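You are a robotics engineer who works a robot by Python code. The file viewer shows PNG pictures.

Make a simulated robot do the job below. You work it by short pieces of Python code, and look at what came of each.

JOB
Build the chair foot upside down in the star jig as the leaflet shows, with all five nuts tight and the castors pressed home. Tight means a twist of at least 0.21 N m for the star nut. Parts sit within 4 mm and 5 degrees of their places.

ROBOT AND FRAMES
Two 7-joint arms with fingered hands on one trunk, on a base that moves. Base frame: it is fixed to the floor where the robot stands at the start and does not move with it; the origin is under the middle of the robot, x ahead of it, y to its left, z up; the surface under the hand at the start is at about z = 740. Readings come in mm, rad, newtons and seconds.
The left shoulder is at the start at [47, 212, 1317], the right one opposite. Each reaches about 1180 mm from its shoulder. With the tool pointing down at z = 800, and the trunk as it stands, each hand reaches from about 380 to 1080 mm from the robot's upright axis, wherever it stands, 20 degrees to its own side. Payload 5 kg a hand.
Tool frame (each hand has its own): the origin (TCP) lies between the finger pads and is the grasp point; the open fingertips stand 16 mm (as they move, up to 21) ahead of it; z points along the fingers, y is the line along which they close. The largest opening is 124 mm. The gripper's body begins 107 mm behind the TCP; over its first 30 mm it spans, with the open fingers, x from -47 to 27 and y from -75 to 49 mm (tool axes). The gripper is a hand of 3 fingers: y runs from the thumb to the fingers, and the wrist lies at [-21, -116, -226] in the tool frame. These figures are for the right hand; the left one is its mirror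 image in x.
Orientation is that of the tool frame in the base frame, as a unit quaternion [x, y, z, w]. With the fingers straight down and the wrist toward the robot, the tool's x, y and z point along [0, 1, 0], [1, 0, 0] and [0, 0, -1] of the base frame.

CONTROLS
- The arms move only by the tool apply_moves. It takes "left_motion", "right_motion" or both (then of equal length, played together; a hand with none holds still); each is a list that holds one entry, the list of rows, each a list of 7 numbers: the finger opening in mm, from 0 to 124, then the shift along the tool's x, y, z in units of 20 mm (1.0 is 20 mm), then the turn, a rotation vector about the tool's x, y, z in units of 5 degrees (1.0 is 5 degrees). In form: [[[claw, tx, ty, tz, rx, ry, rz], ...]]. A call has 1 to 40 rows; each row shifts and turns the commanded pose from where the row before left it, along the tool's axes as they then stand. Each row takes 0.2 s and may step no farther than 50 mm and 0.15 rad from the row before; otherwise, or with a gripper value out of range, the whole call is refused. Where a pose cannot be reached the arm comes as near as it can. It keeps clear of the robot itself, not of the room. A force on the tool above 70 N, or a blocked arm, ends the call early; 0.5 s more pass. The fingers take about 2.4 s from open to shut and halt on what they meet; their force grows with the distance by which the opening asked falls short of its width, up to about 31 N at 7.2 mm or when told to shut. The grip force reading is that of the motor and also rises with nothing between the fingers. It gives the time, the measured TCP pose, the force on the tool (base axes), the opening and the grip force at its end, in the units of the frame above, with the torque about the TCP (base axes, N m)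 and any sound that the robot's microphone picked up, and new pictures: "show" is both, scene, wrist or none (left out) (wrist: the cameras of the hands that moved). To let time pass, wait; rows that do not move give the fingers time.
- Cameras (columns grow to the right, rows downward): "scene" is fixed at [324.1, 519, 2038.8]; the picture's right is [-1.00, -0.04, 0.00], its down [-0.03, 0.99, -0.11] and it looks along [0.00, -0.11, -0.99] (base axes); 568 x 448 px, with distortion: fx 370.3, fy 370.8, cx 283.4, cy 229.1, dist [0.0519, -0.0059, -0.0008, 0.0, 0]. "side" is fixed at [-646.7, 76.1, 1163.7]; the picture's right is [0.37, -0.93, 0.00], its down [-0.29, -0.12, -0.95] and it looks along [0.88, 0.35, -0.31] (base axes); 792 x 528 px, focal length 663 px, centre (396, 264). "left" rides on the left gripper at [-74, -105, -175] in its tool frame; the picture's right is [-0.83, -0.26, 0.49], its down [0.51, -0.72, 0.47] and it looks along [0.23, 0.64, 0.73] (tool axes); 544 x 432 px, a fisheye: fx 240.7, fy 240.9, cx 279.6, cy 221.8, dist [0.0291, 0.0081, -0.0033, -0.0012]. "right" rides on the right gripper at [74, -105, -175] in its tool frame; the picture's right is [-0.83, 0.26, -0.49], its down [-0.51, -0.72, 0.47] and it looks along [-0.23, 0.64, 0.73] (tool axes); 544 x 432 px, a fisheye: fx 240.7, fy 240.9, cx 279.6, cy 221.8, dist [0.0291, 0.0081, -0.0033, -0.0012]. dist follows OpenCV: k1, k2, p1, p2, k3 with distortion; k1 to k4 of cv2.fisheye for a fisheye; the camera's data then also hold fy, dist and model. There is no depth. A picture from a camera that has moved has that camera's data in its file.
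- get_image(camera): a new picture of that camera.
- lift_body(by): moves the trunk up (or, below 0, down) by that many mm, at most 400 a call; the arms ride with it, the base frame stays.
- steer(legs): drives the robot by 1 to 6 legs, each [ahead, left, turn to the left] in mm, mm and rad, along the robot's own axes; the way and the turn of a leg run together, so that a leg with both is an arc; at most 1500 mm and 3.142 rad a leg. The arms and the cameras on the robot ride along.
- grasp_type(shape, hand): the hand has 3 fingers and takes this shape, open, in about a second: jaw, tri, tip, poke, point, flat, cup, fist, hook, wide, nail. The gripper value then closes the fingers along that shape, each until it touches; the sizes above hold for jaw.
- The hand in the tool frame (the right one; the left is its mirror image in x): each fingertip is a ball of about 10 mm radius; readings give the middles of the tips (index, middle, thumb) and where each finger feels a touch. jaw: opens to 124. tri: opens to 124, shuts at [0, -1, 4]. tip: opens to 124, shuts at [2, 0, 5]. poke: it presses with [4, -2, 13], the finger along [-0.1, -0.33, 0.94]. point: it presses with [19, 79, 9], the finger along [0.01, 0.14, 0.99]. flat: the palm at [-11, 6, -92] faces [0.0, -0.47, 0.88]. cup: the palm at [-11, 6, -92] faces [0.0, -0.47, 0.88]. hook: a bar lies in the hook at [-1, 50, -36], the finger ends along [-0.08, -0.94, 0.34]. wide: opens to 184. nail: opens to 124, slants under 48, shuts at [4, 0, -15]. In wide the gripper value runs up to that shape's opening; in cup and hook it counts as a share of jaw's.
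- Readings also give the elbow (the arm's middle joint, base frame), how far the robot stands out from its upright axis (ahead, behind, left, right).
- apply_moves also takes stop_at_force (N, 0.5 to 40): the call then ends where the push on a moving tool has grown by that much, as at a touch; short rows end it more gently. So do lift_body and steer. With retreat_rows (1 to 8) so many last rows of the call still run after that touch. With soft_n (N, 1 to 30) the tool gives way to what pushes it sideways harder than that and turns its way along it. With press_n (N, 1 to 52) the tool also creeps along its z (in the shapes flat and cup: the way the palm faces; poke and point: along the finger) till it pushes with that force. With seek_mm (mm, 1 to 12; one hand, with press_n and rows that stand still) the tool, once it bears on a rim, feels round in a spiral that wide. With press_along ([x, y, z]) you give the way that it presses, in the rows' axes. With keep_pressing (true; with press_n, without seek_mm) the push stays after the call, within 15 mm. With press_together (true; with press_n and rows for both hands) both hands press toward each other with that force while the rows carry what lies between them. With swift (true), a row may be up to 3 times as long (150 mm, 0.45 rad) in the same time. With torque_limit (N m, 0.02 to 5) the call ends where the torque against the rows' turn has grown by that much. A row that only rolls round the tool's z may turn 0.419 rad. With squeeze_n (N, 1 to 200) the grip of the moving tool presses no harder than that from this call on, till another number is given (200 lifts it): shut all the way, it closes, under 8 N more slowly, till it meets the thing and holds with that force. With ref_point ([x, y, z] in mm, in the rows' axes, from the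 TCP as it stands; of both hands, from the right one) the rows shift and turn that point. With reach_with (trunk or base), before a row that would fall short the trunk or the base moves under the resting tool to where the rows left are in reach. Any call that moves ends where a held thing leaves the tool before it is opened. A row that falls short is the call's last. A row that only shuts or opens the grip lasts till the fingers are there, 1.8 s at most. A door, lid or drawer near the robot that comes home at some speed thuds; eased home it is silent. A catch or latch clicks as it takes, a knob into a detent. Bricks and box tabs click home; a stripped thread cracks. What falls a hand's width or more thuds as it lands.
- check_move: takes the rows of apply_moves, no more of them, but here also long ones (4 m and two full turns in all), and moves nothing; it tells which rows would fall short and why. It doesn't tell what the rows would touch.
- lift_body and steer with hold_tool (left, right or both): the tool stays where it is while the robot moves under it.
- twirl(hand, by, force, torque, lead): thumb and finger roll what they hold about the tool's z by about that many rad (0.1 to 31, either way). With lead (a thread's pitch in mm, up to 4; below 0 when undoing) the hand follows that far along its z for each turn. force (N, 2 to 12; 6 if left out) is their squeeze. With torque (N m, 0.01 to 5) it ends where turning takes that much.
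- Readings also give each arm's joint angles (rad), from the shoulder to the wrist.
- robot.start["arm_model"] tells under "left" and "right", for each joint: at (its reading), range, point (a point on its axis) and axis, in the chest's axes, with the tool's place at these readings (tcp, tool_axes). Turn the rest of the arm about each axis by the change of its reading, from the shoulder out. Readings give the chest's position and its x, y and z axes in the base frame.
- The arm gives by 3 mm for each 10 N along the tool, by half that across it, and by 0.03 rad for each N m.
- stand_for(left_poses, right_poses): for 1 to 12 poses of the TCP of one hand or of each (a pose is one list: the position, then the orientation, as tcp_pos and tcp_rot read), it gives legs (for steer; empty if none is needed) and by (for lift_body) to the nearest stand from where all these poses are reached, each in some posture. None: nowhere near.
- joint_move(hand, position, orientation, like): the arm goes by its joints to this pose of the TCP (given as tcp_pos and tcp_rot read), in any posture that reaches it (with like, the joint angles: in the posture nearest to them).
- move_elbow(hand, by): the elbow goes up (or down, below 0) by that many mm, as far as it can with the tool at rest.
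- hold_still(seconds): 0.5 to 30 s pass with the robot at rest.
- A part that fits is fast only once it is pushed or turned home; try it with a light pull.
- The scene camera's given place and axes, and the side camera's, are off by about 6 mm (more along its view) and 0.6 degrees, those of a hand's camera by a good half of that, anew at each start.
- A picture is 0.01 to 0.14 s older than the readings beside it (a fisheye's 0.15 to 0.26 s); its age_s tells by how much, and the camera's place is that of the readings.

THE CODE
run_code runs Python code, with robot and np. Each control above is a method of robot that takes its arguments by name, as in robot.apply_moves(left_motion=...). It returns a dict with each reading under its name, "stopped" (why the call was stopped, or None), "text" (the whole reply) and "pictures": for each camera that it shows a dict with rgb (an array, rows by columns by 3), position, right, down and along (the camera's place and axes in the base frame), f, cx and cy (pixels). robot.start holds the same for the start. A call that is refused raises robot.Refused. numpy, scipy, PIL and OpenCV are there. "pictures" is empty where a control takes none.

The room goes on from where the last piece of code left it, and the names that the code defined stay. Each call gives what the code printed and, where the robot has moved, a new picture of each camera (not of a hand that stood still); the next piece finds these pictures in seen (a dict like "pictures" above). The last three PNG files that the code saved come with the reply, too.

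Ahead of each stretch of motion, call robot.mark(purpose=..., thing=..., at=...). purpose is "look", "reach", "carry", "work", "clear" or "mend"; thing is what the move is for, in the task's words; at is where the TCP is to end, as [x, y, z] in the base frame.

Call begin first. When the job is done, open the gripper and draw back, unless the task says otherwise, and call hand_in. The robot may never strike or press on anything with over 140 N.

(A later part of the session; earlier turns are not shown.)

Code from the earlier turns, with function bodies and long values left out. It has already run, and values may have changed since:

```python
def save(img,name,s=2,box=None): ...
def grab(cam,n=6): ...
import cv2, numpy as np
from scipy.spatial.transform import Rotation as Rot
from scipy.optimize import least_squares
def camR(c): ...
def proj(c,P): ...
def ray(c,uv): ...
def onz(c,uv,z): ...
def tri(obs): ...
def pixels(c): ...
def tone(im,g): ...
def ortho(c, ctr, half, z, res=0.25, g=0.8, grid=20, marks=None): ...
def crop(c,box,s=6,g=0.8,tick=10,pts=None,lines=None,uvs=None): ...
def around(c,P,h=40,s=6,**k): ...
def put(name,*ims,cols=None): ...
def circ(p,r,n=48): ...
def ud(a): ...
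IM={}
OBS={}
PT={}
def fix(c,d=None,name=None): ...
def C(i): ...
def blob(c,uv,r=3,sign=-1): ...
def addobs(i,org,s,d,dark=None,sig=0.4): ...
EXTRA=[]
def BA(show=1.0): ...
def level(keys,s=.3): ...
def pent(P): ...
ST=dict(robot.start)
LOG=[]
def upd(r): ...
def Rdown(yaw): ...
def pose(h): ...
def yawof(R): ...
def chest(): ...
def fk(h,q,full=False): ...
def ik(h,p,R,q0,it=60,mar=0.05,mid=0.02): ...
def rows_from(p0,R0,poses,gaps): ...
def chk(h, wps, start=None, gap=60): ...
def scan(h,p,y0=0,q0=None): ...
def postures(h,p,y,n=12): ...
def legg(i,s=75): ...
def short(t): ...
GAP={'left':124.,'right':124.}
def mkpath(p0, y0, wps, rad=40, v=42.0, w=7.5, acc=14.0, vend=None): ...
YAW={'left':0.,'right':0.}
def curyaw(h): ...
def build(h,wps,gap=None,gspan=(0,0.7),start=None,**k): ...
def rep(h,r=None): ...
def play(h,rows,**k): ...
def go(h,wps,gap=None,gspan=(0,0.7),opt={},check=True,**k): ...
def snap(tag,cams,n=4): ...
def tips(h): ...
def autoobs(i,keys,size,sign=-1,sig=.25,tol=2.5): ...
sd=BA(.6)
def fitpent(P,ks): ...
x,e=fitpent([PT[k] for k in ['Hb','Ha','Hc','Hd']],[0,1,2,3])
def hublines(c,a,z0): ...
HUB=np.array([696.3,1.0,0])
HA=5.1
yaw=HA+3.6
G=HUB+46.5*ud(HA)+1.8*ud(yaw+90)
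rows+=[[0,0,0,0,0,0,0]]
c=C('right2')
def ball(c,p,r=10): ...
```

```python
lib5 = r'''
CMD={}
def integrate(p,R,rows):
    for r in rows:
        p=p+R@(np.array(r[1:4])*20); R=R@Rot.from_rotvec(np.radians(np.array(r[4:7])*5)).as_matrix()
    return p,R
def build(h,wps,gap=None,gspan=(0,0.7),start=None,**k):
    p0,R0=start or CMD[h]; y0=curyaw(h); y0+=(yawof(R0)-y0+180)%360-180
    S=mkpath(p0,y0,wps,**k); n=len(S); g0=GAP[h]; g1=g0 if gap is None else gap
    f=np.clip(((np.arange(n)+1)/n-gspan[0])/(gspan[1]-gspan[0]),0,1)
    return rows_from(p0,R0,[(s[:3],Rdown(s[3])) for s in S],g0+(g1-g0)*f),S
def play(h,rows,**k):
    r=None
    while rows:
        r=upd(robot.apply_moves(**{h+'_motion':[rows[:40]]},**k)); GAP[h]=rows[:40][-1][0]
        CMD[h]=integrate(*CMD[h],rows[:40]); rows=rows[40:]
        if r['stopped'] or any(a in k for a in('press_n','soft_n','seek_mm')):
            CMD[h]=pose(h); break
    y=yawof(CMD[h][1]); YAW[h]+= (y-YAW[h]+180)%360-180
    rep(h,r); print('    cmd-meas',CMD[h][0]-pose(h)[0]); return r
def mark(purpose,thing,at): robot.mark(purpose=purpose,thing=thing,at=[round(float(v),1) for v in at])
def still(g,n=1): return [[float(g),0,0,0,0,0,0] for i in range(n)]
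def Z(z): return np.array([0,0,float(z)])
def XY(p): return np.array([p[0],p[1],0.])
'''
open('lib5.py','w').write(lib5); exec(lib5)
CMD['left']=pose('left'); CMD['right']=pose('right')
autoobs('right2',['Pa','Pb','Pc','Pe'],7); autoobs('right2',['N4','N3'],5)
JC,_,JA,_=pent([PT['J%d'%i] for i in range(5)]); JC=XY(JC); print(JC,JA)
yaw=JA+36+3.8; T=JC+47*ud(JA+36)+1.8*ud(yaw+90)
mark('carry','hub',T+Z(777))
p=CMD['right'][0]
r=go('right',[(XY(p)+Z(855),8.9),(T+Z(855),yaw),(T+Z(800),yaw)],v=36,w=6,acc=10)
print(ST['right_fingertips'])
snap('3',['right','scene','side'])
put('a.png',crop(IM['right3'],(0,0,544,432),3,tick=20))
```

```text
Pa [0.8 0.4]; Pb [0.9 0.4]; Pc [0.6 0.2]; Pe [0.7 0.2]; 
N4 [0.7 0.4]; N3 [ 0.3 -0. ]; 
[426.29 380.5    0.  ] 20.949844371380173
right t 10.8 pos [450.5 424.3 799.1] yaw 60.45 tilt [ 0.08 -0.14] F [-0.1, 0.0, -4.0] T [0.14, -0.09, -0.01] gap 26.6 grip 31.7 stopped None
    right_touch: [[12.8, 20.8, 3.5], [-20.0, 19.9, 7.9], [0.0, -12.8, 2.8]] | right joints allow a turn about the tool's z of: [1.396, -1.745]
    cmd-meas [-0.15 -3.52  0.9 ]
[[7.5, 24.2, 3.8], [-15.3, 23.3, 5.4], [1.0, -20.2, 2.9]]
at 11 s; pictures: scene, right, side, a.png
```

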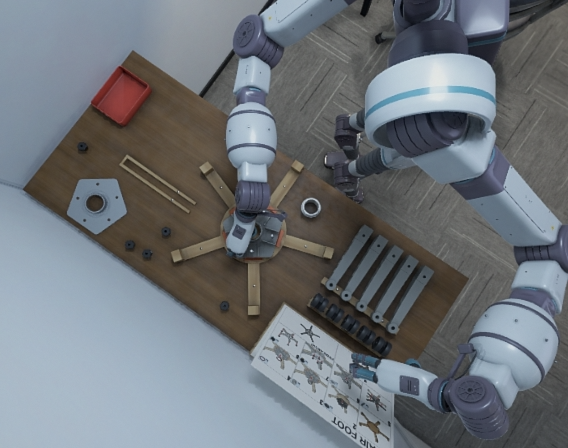

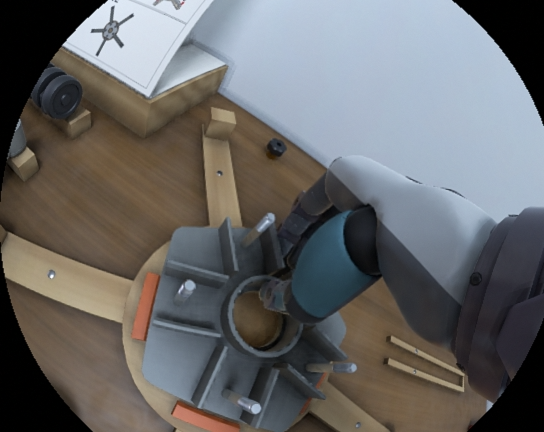

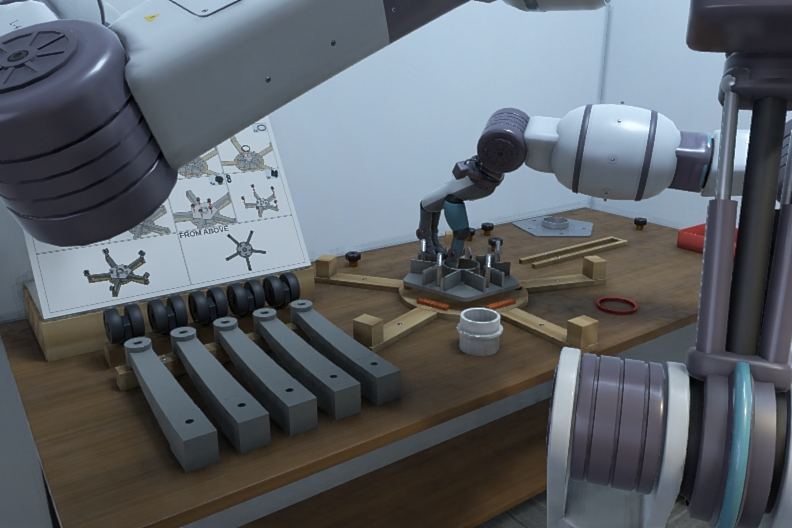

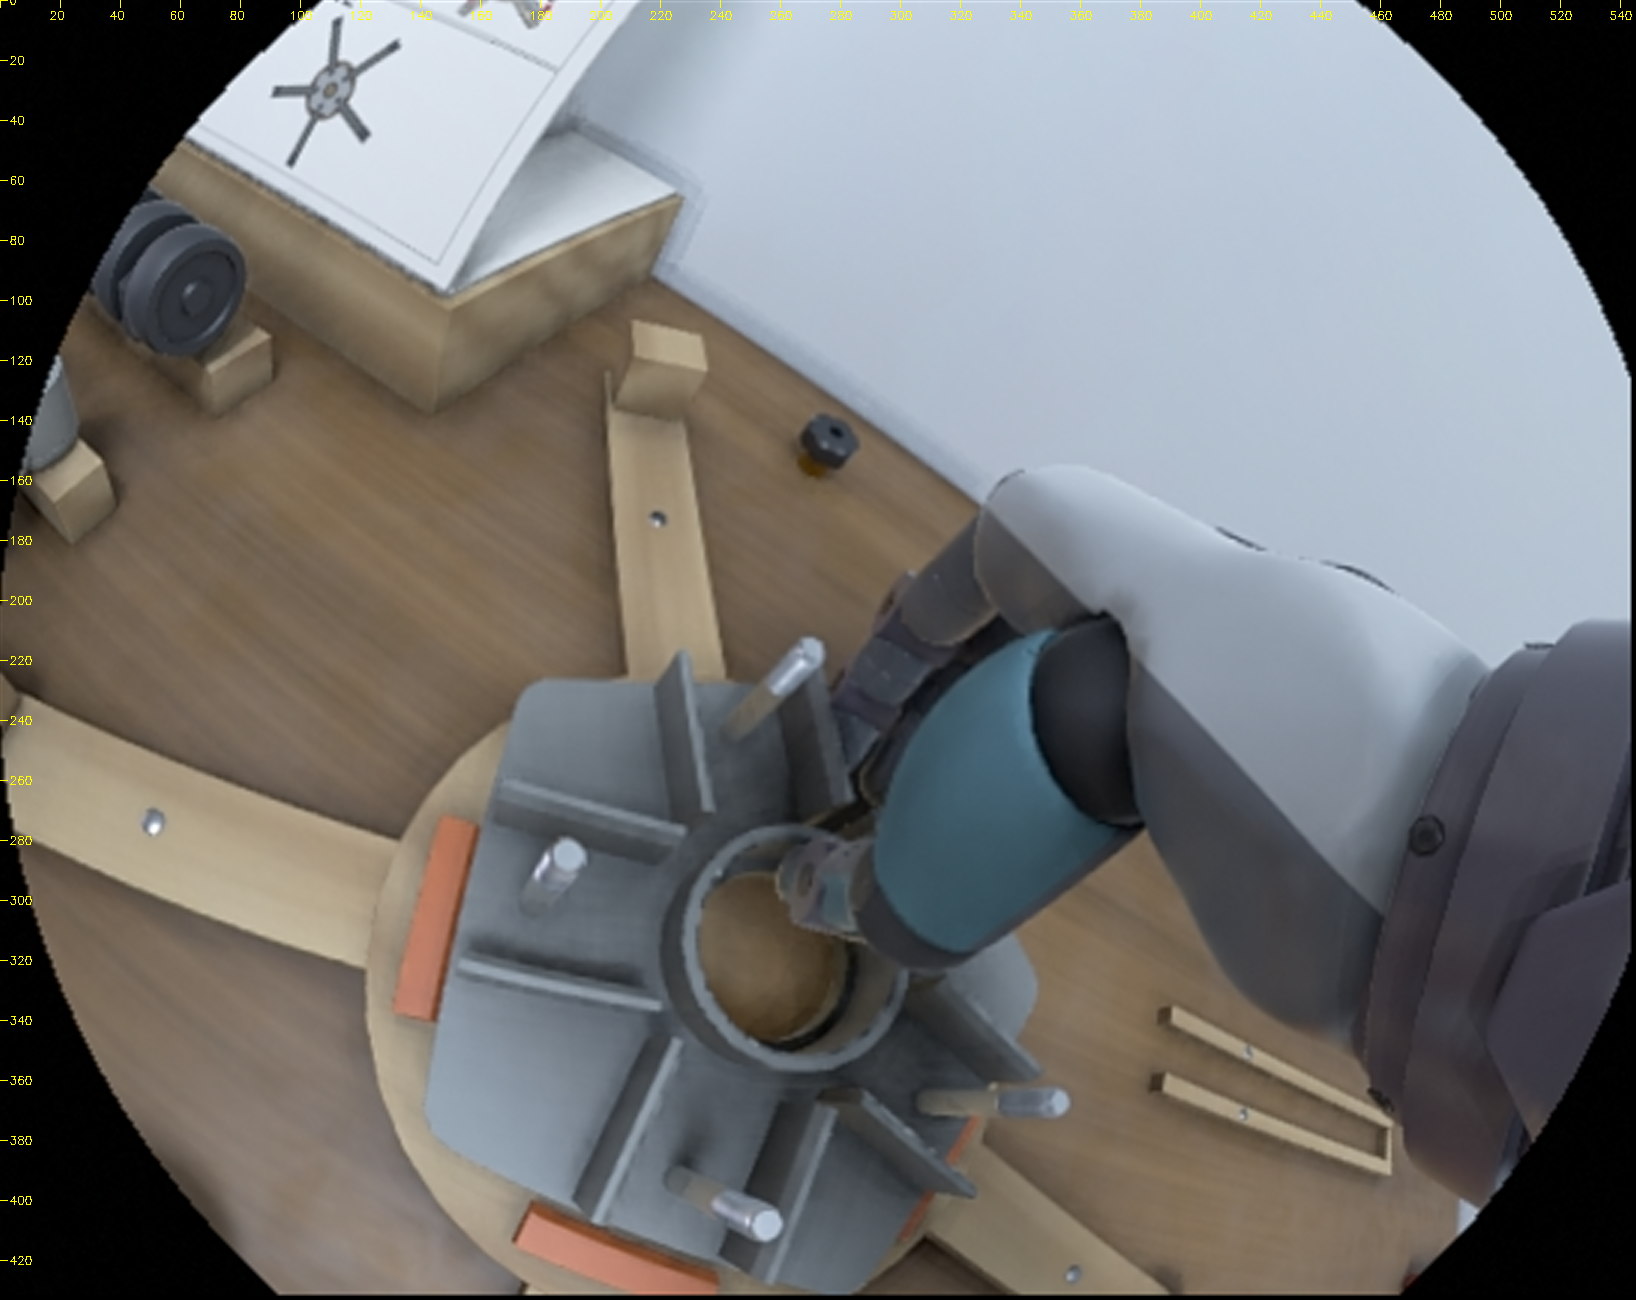

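```python
for t in ['right0','right1','right2','right3']:
    c=IM[t]; p,R=c.get('tool',(np.array(robot.start['right_tcp_pos']),Rot.from_quat(robot.start['right_tcp_rot']).as_matrix()))
    print(t,R.T@(c['position']-p),np.degrees(Rot.from_matrix(R.T@camR(c)).as_rotvec()))
addobs('right3',(0,0),3,dict(J0=(657,518),J4=(153,821),J2=(1073,1273),Ua=(1243,1112),Ub=(1248,1051)),sig=.35)
addobs('right3',(0,0),3,dict(N0=(836,432)),dark=3,sig=.25)
addobs('right3',(0,0),3,dict(Ga=(569,855),Gb=(811,651),Gc=(767,1223),Gd=(1058,1103)),sig=.3)
put('a.png',crop(IM['side3'],(390,220,540,320),10,g=.7),crop(IM['right2'],(10,110,110,170),8),cols=1)
```

```text
right0 [  71.15 -105.75 -174.35] [-31.79  48.81 144.22]
right1 [  73.24 -104.98 -175.12] [-31.83  48.69 144.16]
right2 [  71.31 -105.42 -174.5 ] [-31.75  48.85 144.17]
right3 [  73.37 -107.94 -174.23] [-31.73  49.07 144.09]
at 11 s; pictures: a.png
```

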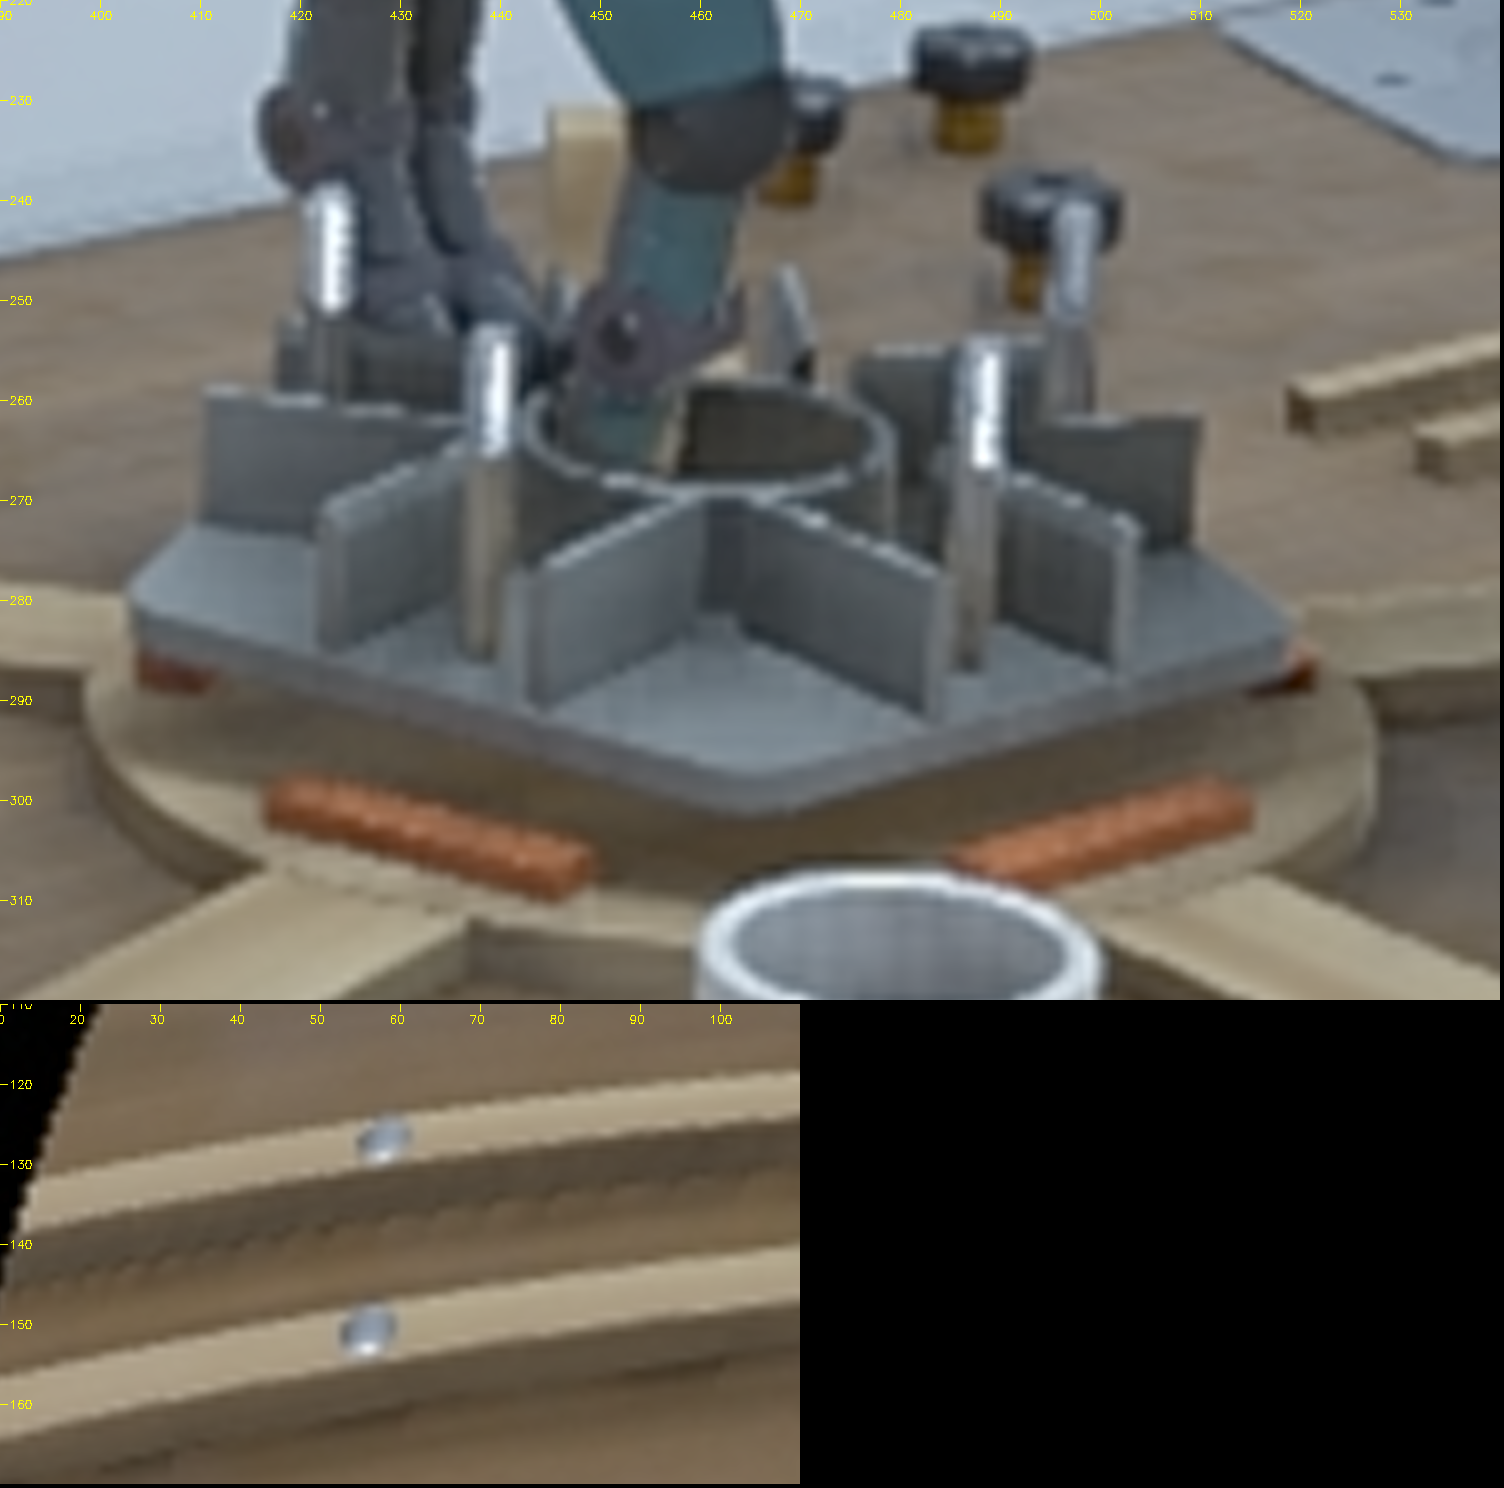

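```python
r=upd(robot.hold_still(seconds=0.5)); rep('right',r)
c=grab('right',1); print(c['position'],IM['right3']['position'],c['right'],IM['right3']['right'])
for L in LOG:
    ST2=dict(ST); ST.update(L)
    P,R=fk('right',L['right_joint angles']); p,Rm=pose('right'); print(L['t'],P,p,P-p,np.degrees(Rot.from_matrix(R@Rm.T).as_rotvec()),L['chest position'],L['robot x, y, heading'])
    ST.update(ST2)
print(seen['right']['position'] if 'right' in seen else None)
```

```text
right t 11.3 pos [450.2 422.4 798.1] yaw 60.45 tilt [0.14 0.08] F [0.6, -0.3, -3.6] T [0.16, -0.12, -0.02] gap 26.6 grip 30.9 stopped None
    left_mean force: [0.05, 0.36, -0.31] | right_mean force: [-0.14, 0.05, -4.55] | right_touch: [[12.8, 20.0, 4.0], [-19.9, 18.8, 8.1], [0.3, -12.7, 2.9]]
[335.2 365.9 972.6] [333.2 367.  973.3] [ 0.85 -0.18  0.49] [ 0.85 -0.18  0.49]
2.1 [741.89   5.77 851.24] [743.3   5.4 850.5] [-1.41  0.37  0.74] [-0.05  0.07  0.07] [28.2, 0.3, 1324.8] [3.0, 2.5, -0.003]
6.2 [743.53   6.53 766.29] [744.1   6.6 766.5] [-0.57 -0.07 -0.21] [ 0.    0.07 -0.03] [28.3, 0.2, 1324.9] [3.0, 2.5, -0.003]
10.8 [449.68 423.24 799.8 ] [450.5 424.3 799.1] [-0.82 -1.06  0.7 ] [ 0.12 -0.02  0.09] [28.4, 0.7, 1324.7] [3.0, 2.5, -0.003]
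11.3 [450.59 423.28 799.28] [450.2 422.4 798.1] [0.39 0.88 1.18] [-0.06  0.05  0.04] [28.6, 0.6, 1324.7] [3.0, 2.5, -0.003]
[333.2 367.  973.3]
at 11 s; pictures: scene, side
```

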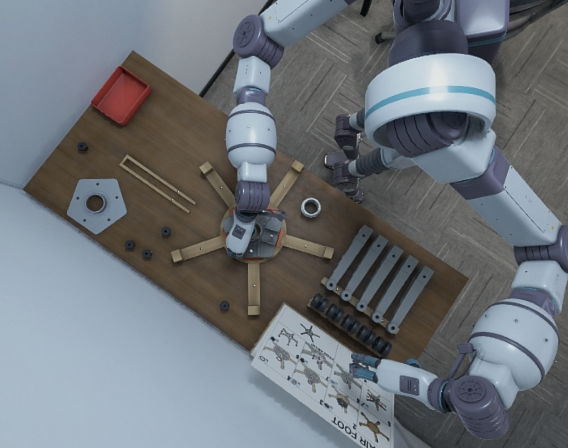

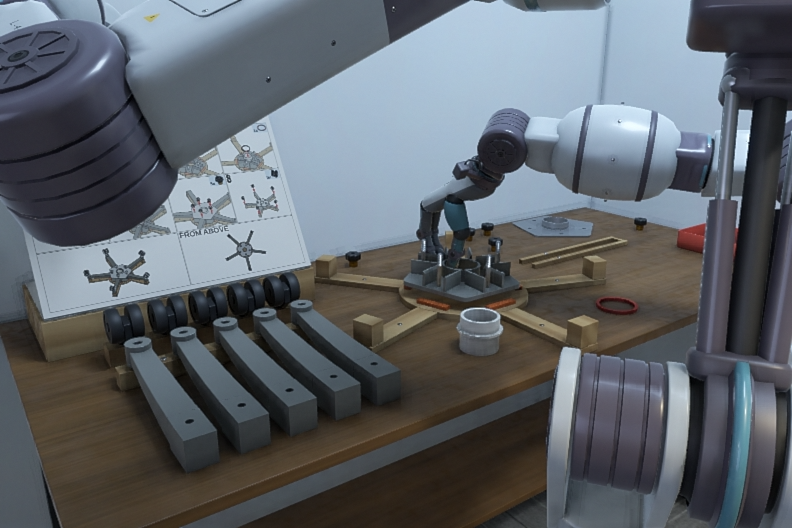

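```python
lib6 = r'''
def skew(v): return np.array([[0,-v[2],v[1]],[v[2],0,-v[0]],[-v[1],v[0],0]])
COV={}
def meas(h):
    p,R=pose(h); P,RR=fk(h,ST[h+'_joint angles'])
    w=Rot.from_matrix(RR@R.T).as_rotvec()
    return (p+P)/2,Rot.from_rotvec(w/2).as_matrix()@R
def kf(h,rows,reset=False):
    p0,R0=CMD[h]; p,R=integrate(p0,R0,rows); F=np.eye(6); F[:3,3:]=-skew(p-p0)
    P=F@COV[h]@F.T+np.diag([.15**2]*3+[.0002**2]*3)
    if reset: P=P+np.diag([300.**2]*3+[(.002 if reset is True else reset)**2]*3)
    pm,Rm=meas(h); f=np.array(ST[h+'_wrist_force'],float); f=f*(np.linalg.norm(f)>2)
    pm=pm-f*[.15,.15,.3]
    tq=np.linalg.norm(ST[h+'_torque']); 
    N=np.diag([(.7+.05*np.linalg.norm(f))**2]*3+[(.0015+.03*tq*(tq>.1))**2]*3); e=np.r_[pm-p,Rot.from_matrix(Rm@R.T).as_rotvec()]
    if np.linalg.norm(e[:3])>6 and not reset: P=P+np.diag([30.**2]*3+[0]*3)
    if np.linalg.norm(e[3:])>.02+.04*tq: P=P+np.diag([0]*3+[1.]*3)
    K=P@np.linalg.inv(P+N); d=K@e
    CMD[h]=(p+d[:3],Rot.from_rotvec(d[3:]).as_matrix()@R); COV[h]=(np.eye(6)-K)@P
    return e
def play(h,rows,**k):
    r=None
    while rows:
        r=upd(robot.apply_moves(**{h+'_motion':[rows[:40]]},**k)); GAP[h]=rows[:40][-1][0]
        rs=bool(r['stopped']) or any(a in k for a in('press_n','soft_n','seek_mm'))
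        e=kf(h,rows[:40],rs); rows=rows[40:]
        if r['stopped']: break
    y=yawof(CMD[h][1]); YAW[h]+= (y-YAW[h]+180)%360-180
    rep(h,r); print('    cmd',CMD[h][0],'%.2f'%YAW[h],'innov',e[:3],np.degrees(e[3:])); return r
def best(h):
    pm,Rm=meas(h); p,R=CMD[h]; f=np.array(ST[h+'_wrist_force'],float); f=f*(np.linalg.norm(f)>2); p=p+f*[.15,.15,.3]
    w=Rot.from_matrix(R@Rm.T).as_rotvec()
    return (p+pm)/2,Rot.from_rotvec(w*.4).as_matrix()@Rm
def mkR(r,d,a):
    u,s,vt=np.linalg.svd(np.array([r,d,a],float).T); return u@vt
MOUNT={'right':(np.array([72.7,-105.5,-174.6]),Rot.from_rotvec(np.radians([-31.78,48.85,144.16])).as_matrix())}
_M=np.diag([-1.,1,1]); MOUNT['left']=(_M@MOUNT['right'][0],_M@MOUNT['right'][1]@_M)
def remount(c,tool):
    h=c['cam']; c.setdefault('given',(c['position'].copy(),camR(c))); t,M=MOUNT[h]
    p,R=tool; gp,gR=c['given']
    Rc=R@M; w=Rot.from_matrix(gR@Rc.T).as_rotvec(); Rc=Rot.from_rotvec(w*.25).as_matrix()@Rc
    c['position']=.75*(p+R@t)+.25*gp; c['right'],c['down'],c['along']=Rc.T; c['tool']=tool
def snap(tag,cams,n=4):
    for c in cams:
        p=grab(c,n); p['cam']=c
        if c in('left','right'): remount(p,best(c))
        IM[c+tag]=p
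'''
open('lib6.py','w').write(lib6); exec(lib6)
exec(open('lib2.py').read().split('EXTRA=[]')[1].replace('[.25]*3+[.0008]*3','[.5]*3+[.001]*3'))
# replay the history through the filter
keep=dict(ST); ST.update({k:v for k,v in robot.start.items() if k!='pictures'})
for h in('left','right'):
    CMD[h]=(meas(h)[0],Rdown(0)); COV[h]=np.diag([.7**2]*3+[.001**2]*3); remount(IM[h+'0'],best(h))
tg=[(np.array([699.5,-1,850])+46.25*ud(5.2)+2*ud(99.4),9.4),(np.array([742.34,6.91,767]),8.7),(T+Z(800),yaw)]
for j,(p,y) in enumerate(tg):
    rows=rows_from(*pose('right'),[(p,Rdown(y))],[0]); ST.update(LOG[j]); e=kf('right',rows); print(CMD['right'][0],yawof(CMD['right'][1]),e[:3],np.degrees(e[3:]))
    remount(IM['right%d'%(j+1)],best('right'))
ST.update(keep); kf('right',[])
addobs('right2',(10,110),8,dict(Ub=(384,1140-1004),Ua=(368,1330-1004)),sig=.4)
addobs('side3',(390,220),10,dict(Gb=(331,188),Ga=(492,328),Gc=(987,340),Gd=(1074,205)),sig=.4)
sd=BA(.6)
for k in ['Ga','Gb','Gc','Gd','J0','J2','Pa','N1']: print(k,PT[k],sd[k])
print(fitpent([PT[k] for k in ['Gb','Ga','Gc','Gd']],[0,1,2,3])); print(pent([PT['J%d'%i] for i in range(5)]))
```

```text
[743.51   5.63 850.29] 9.411052044770392 [-1.88 -0.05  1.18] [ 0.06 -0.03  0.04]
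[742.96   6.87 766.65] 8.711305737844663 [ 1.37 -0.48 -0.39] [ 0.07 -0.04  0.2 ]
[450.67 422.52 800.2 ] 60.53173434199904 [-0.66  1.61  0.68] [-0.01 -0.15 -0.04]
left0 21 rms 0.15 []
right0 16 rms 0.13 []
right1 15 rms 0.06 []
right2 8 rms 0.11 []
right3 10 rms 0.09 []
scene0 30 rms 0.12 []
side0 32 rms 0.15 []
side3 4 rms 0.21 []
scene [ 2.76 -0.75  8.24] [0.13 0.14 0.08] +- [2.74 3.22 2.68] [0.15 0.12 0.11]
side [ 1.85 -0.03 -6.26] [ 0.07 -0.31 -0.08] +- [2.02 2.31 2.25] [0.09 0.11 0.09]
left [ 0.69 -0.23  2.58] [-0.03  0.13 -0.  ] +- [1.6  1.58 2.08] [0.11 0.14 0.13]
right [ 1.04 -0.89 -2.22] [0.07 0.07 0.1 ] +- [1.26 1.27 1.9 ] [0.09 0.1  0.1 ]
Ga [361.22 402.73 837.1 ] [1.22 1.21 2.19]
Gb [424.45 454.12 839.19] [1.52 1.43 2.27]
Gc [390.96 325.27 835.5 ] [1.21 1.11 2.19]
Gd [472.47 329.59 837.18] [1.64 1.18 2.28]
J0 [418.09 569.1  750.09] [1.53 1.57 2.2 ]
J2 [547.81 232.06 750.06] [1.29 1.14 2.2 ]
Pa [979.66 234.16 742.53] [1.98 1.66 2.38]
N1 [726.44 393.95 766.69] [1.58 1.5  2.29]
(array([428.6 , 384.21,  69.97,  93.06]), array([ 0.42, -0.03, -0.23, -0.48, -0.41,  0.22,  0.22,  0.29]))
(array([428.85, 379.55, 750.09]), array([189.86, 190.68, 189.49, 190.08, 189.8 ]), np.float64(21.059004495572434), array([  93.25,   21.02,  -51.11, -122.79,  164.93]))
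at 11 s; pictures: none, as the robot has not moved
```

```python
def hubmodel():
    L=[circ(Z(30),34),circ(Z(30),29.5)]
    for k in range(5):
        u=ud(72*k); v=ud(72*k+90)
        L.append(circ(70*u+Z(65),3.5))
        for z in(8,0): L.append(np.array([88*u+t*v+Z(z) for t in np.linspace(-55,55,9)]))
        for s in(-1,1): L.append(np.array([t*u+s*22*v+Z(34) for t in (40,64,88)]))
    return L
def jigmodel(c,a):
    L=[]
    for k in range(5):
        u=ud(a+72*k); v=ud(a+72*k+90)
        L.append(np.array([XY(c)+Z(c[2]+5)+r*u+t*v for r,t in[(90,-30),(90,0),(90,30),(100,30),(100,0),(100,-30),(90,-30)]]))
    L.append(circ(c,114)); return L
def kabsch(A,B):
    A=np.array(A);B=np.array(B); r,_=Rot.align_vectors(B-B.mean(0),A-A.mean(0)); R=r.as_matrix(); return R,B.mean(0)-R@A.mean(0)
R,t=kabsch([70*ud(72*k)+Z(65) for k in range(4)],[PT[k] for k in ['Gb','Ga','Gc','Gd']]); print(t,np.degrees(R[:,2]))
jc,_,JA,_=pent([PT['J%d'%i] for i in range(5)])
L=[l@R.T+t for l in hubmodel()]+jigmodel(jc,JA)
put('a.png',crop(C('right3'),(110,200,370,432),6,g=.7,lines=L))
put('b.png',crop(C('side3'),(390,220,540,320),10,g=.7,lines=L))
```

```text
[429.7  385.76 772.7 ] [-0.97 -1.37 57.27]
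at 11 s; pictures: a.png, b.png
```

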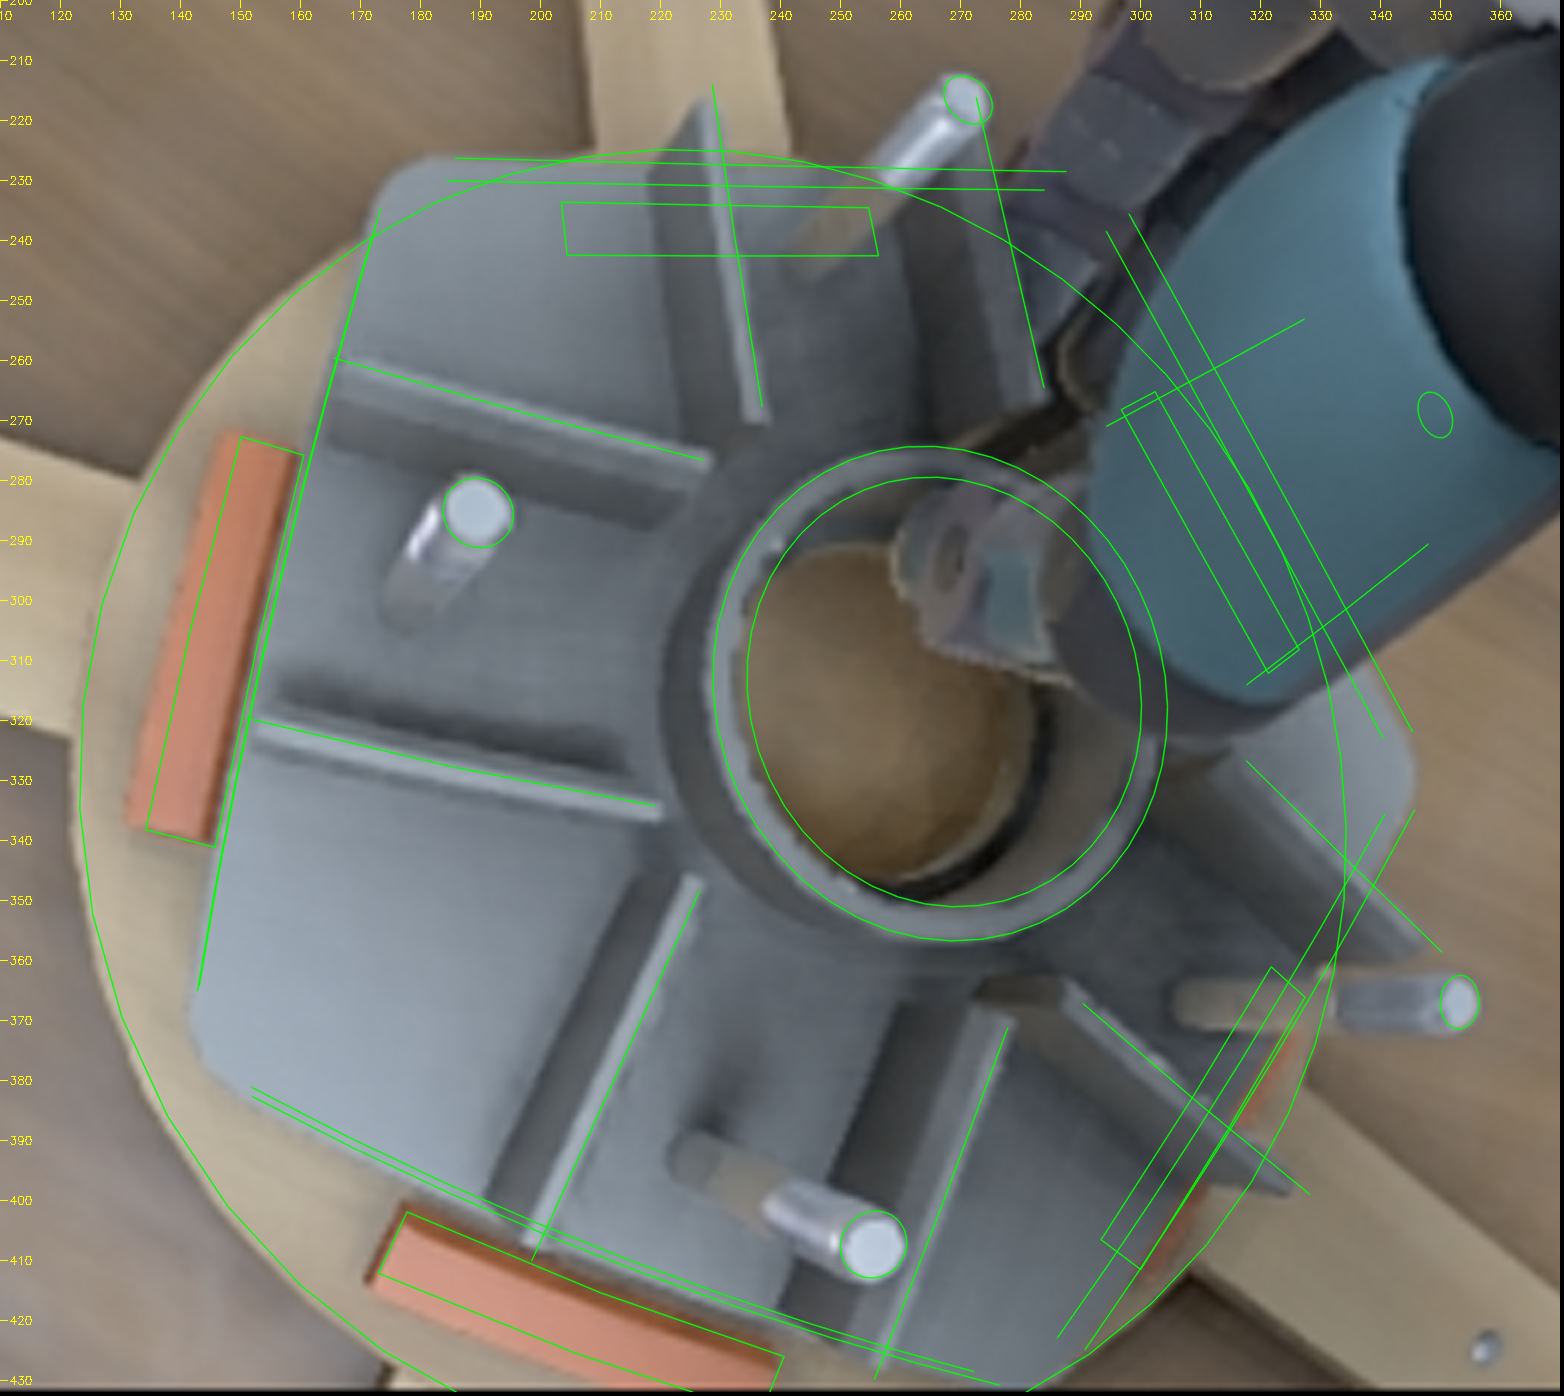

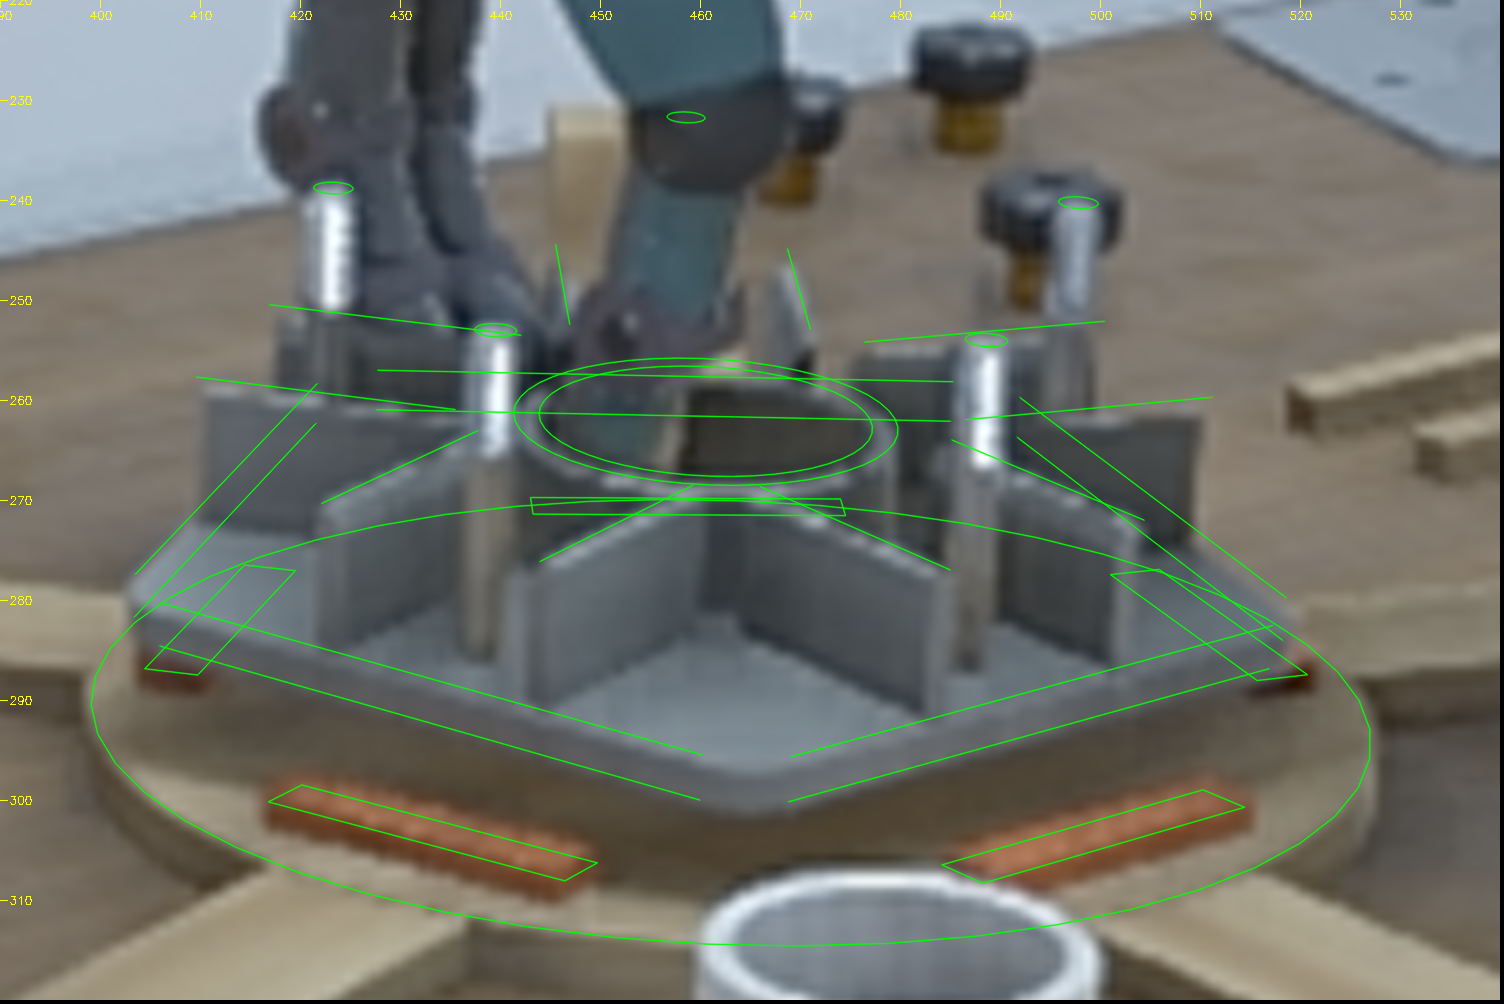

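```python
lib7 = r'''
def lin(h,segs,gap=None,start=None):
    # segs: (pos,R,n rows)
    p0,R0=start or CMD[h]; poses=[]; p,R=p0,R0
    for p1,R1,n in segs:
        w=Rot.from_matrix(R1@R.T).as_rotvec()
        for k in range(1,n+1): poses.append((p+(np.array(p1)-p)*k/n,Rot.from_rotvec(w*k/n).as_matrix()@R))
        p,R=np.array(p1,float),R1
    return rows_from(p0,R0,poses,[GAP[h] if gap is None else gap]*len(poses))
def align(a,b):
    a=a/np.linalg.norm(a); b=b/np.linalg.norm(b); v=np.cross(a,b); s=np.linalg.norm(v)
    return Rot.from_rotvec(v/(s+1e-12)*np.arctan2(s,a@b)).as_matrix()
def Rz(a): return Rot.from_euler('z',a,degrees=True).as_matrix()
'''
open('lib7.py','w').write(lib7); exec(lib7)
dR=align(R[:,2],Z(1)); p,Rt=CMD['right']
def hubto(z): return np.array([jc[0],jc[1],z])+dR@(p-t)
mark('carry','hub',hubto(751.5))
rows=lin('right',[(hubto(762),dR@Rt,3),(hubto(748),dR@Rt,5)])
r=play('right',rows,stop_at_force=6)
print(hubto(751.5))
snap('4',['right','side'])
put('a.png',crop(C('right4'),(110,200,370,432),5,g=.7))
put('b.png',crop(C('side4'),(390,220,540,320),10,g=.7))
```

```text
right t 13.5 pos [450.5 417.4 777.5] yaw 60.46 tilt [-0.96 -1.4 ] F [-0.1, 0.8, -3.3] T [0.18, -0.08, 0.0] gap 25.6 grip 31.3 stopped stopped in row 8 (right hand): the force on the tool changed by as much as was asked; the commanded pose now lies on the row's line, as far along as the tool got
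    right_touch: [[12.1, 20.2, 3.6], [-20.6, 18.7, 8.4], [1.6, -12.9, 3.4]] | right joints allow a turn about the tool's z of: [1.396, -1.745] | stopped in row 8 (right hand): the force on the tool changed by as much as was asked; the commanded pose now lies on the row's line, as far along as the tool got
    cmd [450.67 417.65 779.56] 60.46 innov [0.47 0.63 5.41] [ 0.1  -0.03 -0.06]
[450.21 417.02 777.65]
at 14 s; pictures: scene, right, side, a.png, b.png
```

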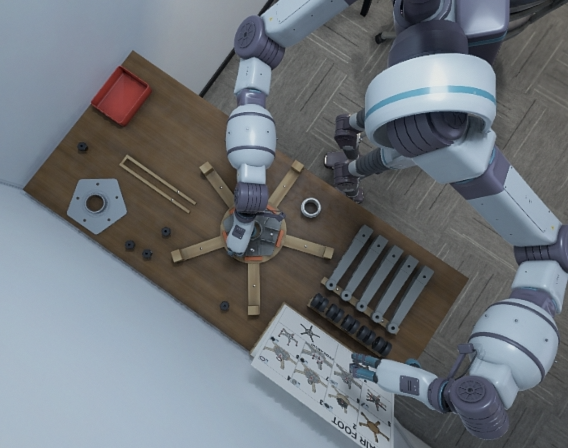

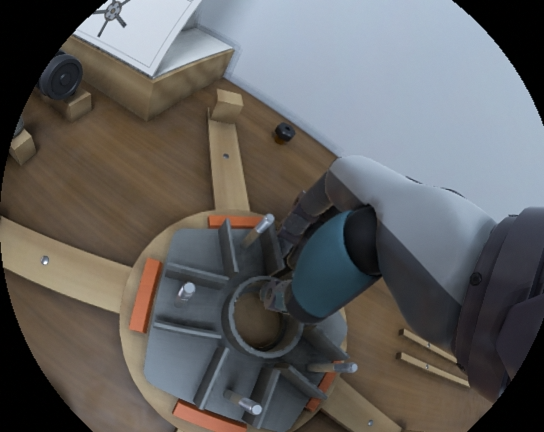

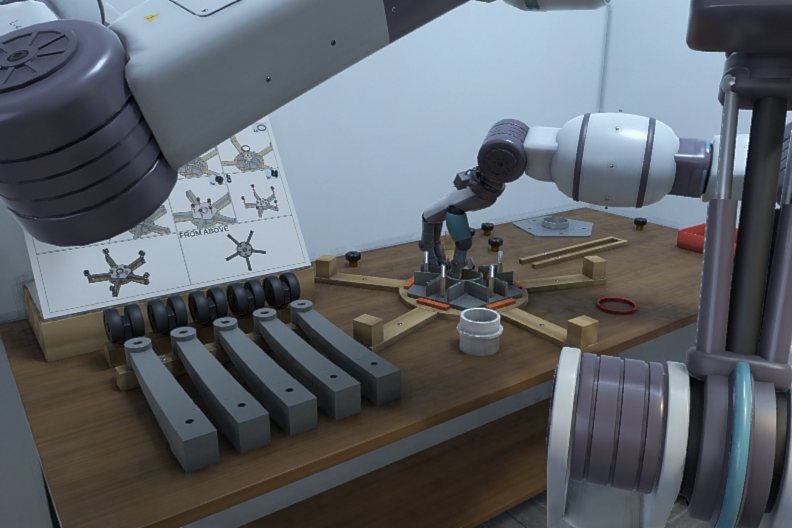

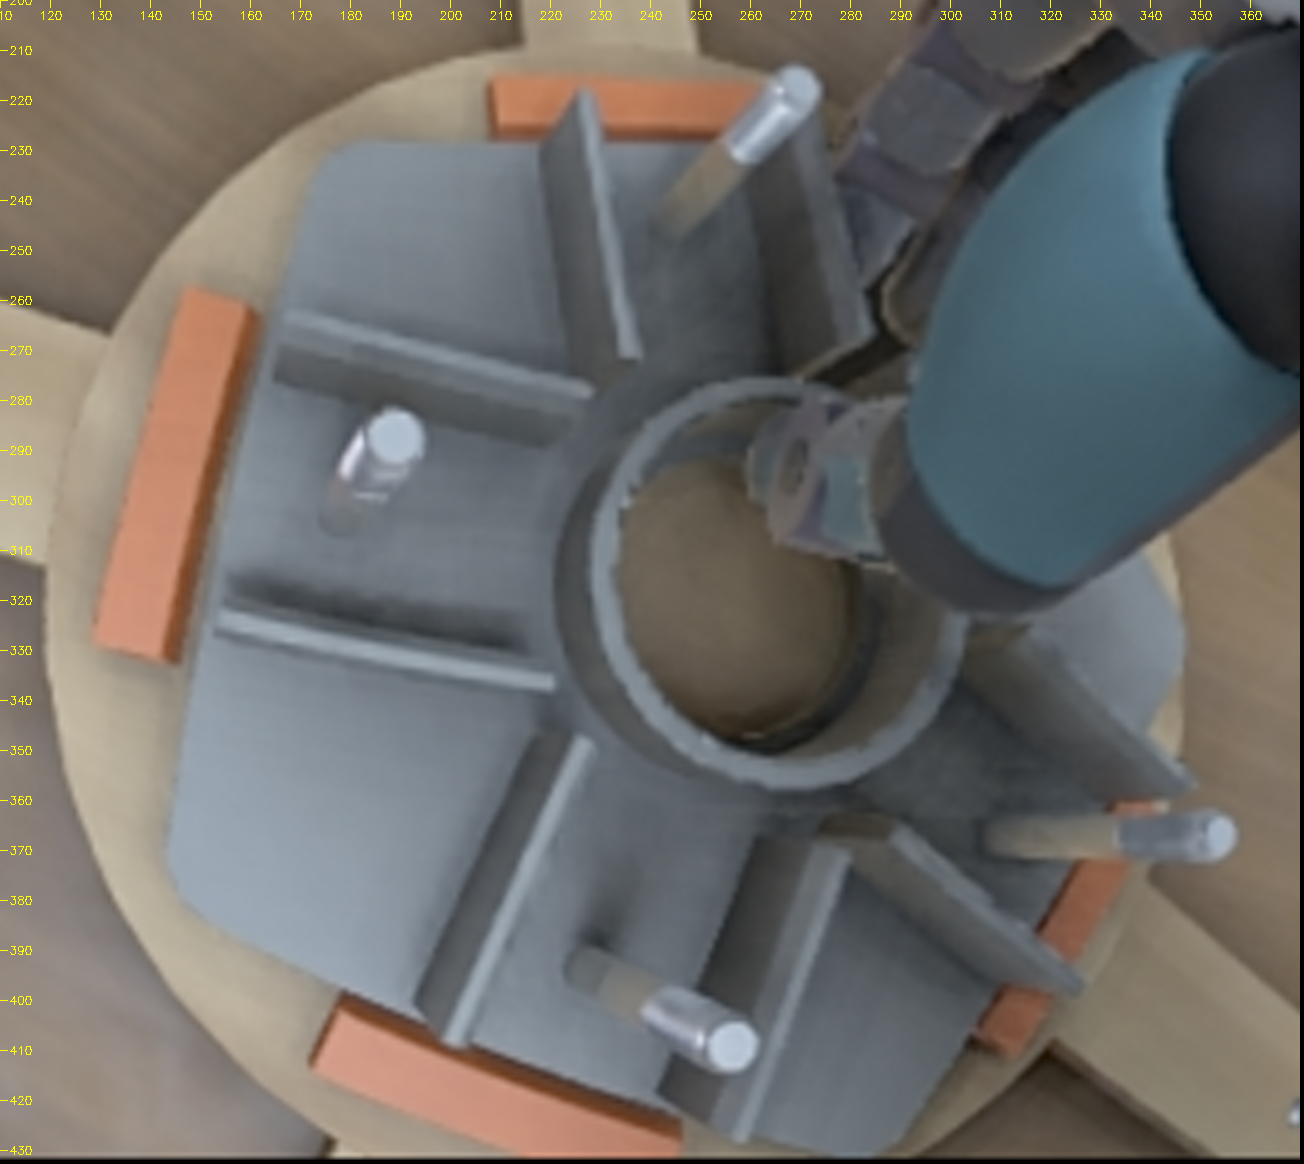

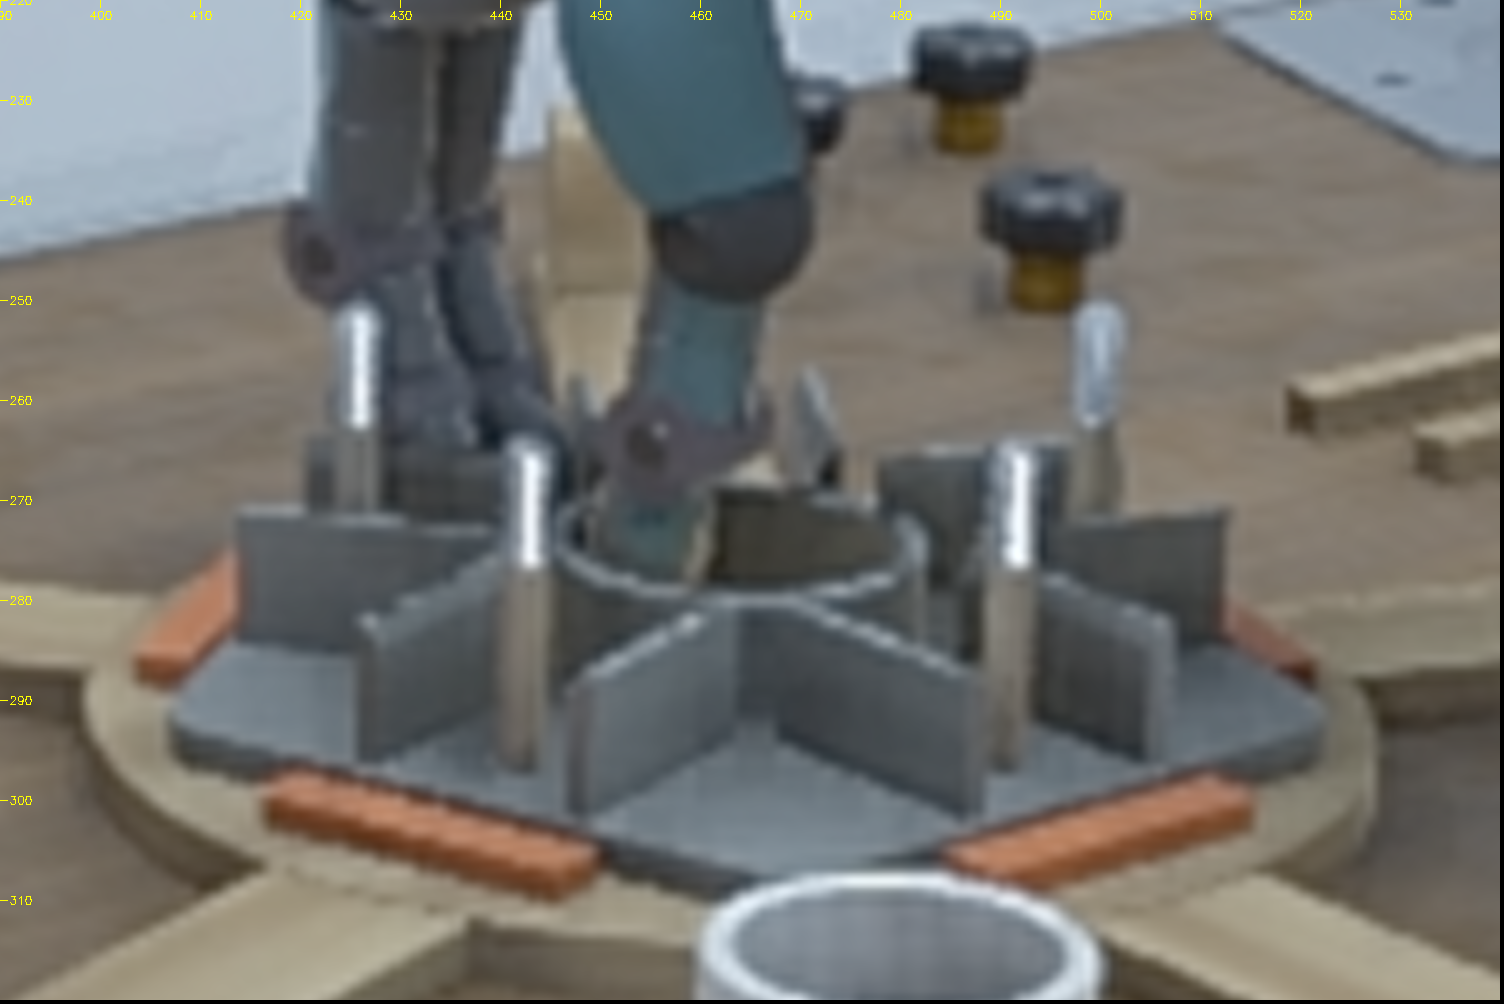

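```python
p=CMD['right'][0]; y0=curyaw('right')
mark('clear','hub',XY(p)+Z(860))
r=play('right',still(48,2))
RG=XY(PT['ring']); print(PT['ring'])
mark('reach','ring',RG+Z(800))
r=go('right',[(XY(p)+Z(870),y0),(RG+Z(870),39),(RG+Z(800),39)],gap=86,gspan=(.3,.8))
print(ST['right_fingertips'])
snap('5',['right','side','scene'])
put('a.png',around(C('right5'),PT['ring'],60,8),around(C('side5'),PT['ring'],40,8))
```

```text
right t 15.3 pos [450.5 417.4 777.4] yaw 60.46 tilt [-0.96 -1.4 ] F [0.3, -0.4, 0.1] T [0.01, 0.0, 0.02] gap 49.3 grip 0.1 stopped None
    left_mean force: [0.09, -0.18, 0.02] | right_mean force: [0.12, 0.12, -0.15] | right joints allow a turn about the tool's z of: [1.396, -1.745]
    cmd [450.97 417.55 778.76] 60.46 innov [ 0.49 -0.16 -1.3 ] [ 0.04 -0.07 -0.05]
[477.42 117.89 743.47]
right t 18.6 pos [477.1 116.1 800.7] yaw 39.18 tilt [-0.36  0.04] F [-0.2, 0.4, 0.5] T [0.01, -0.01, -0.02] gap 84.3 grip 0.1 stopped None
    right joints allow a turn about the tool's z of: [1.047, -4.189]
    cmd [477.22 117.27 800.57] 39.18 innov [-0.85 -1.61  1.31] [-0.01  0.32  0.14]
[[8.4, 52.0, 4.5], [-16.0, 52.1, 5.1], [0.1, -54.3, 3.5]]
at 19 s; pictures: scene, right, side, a.png
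```

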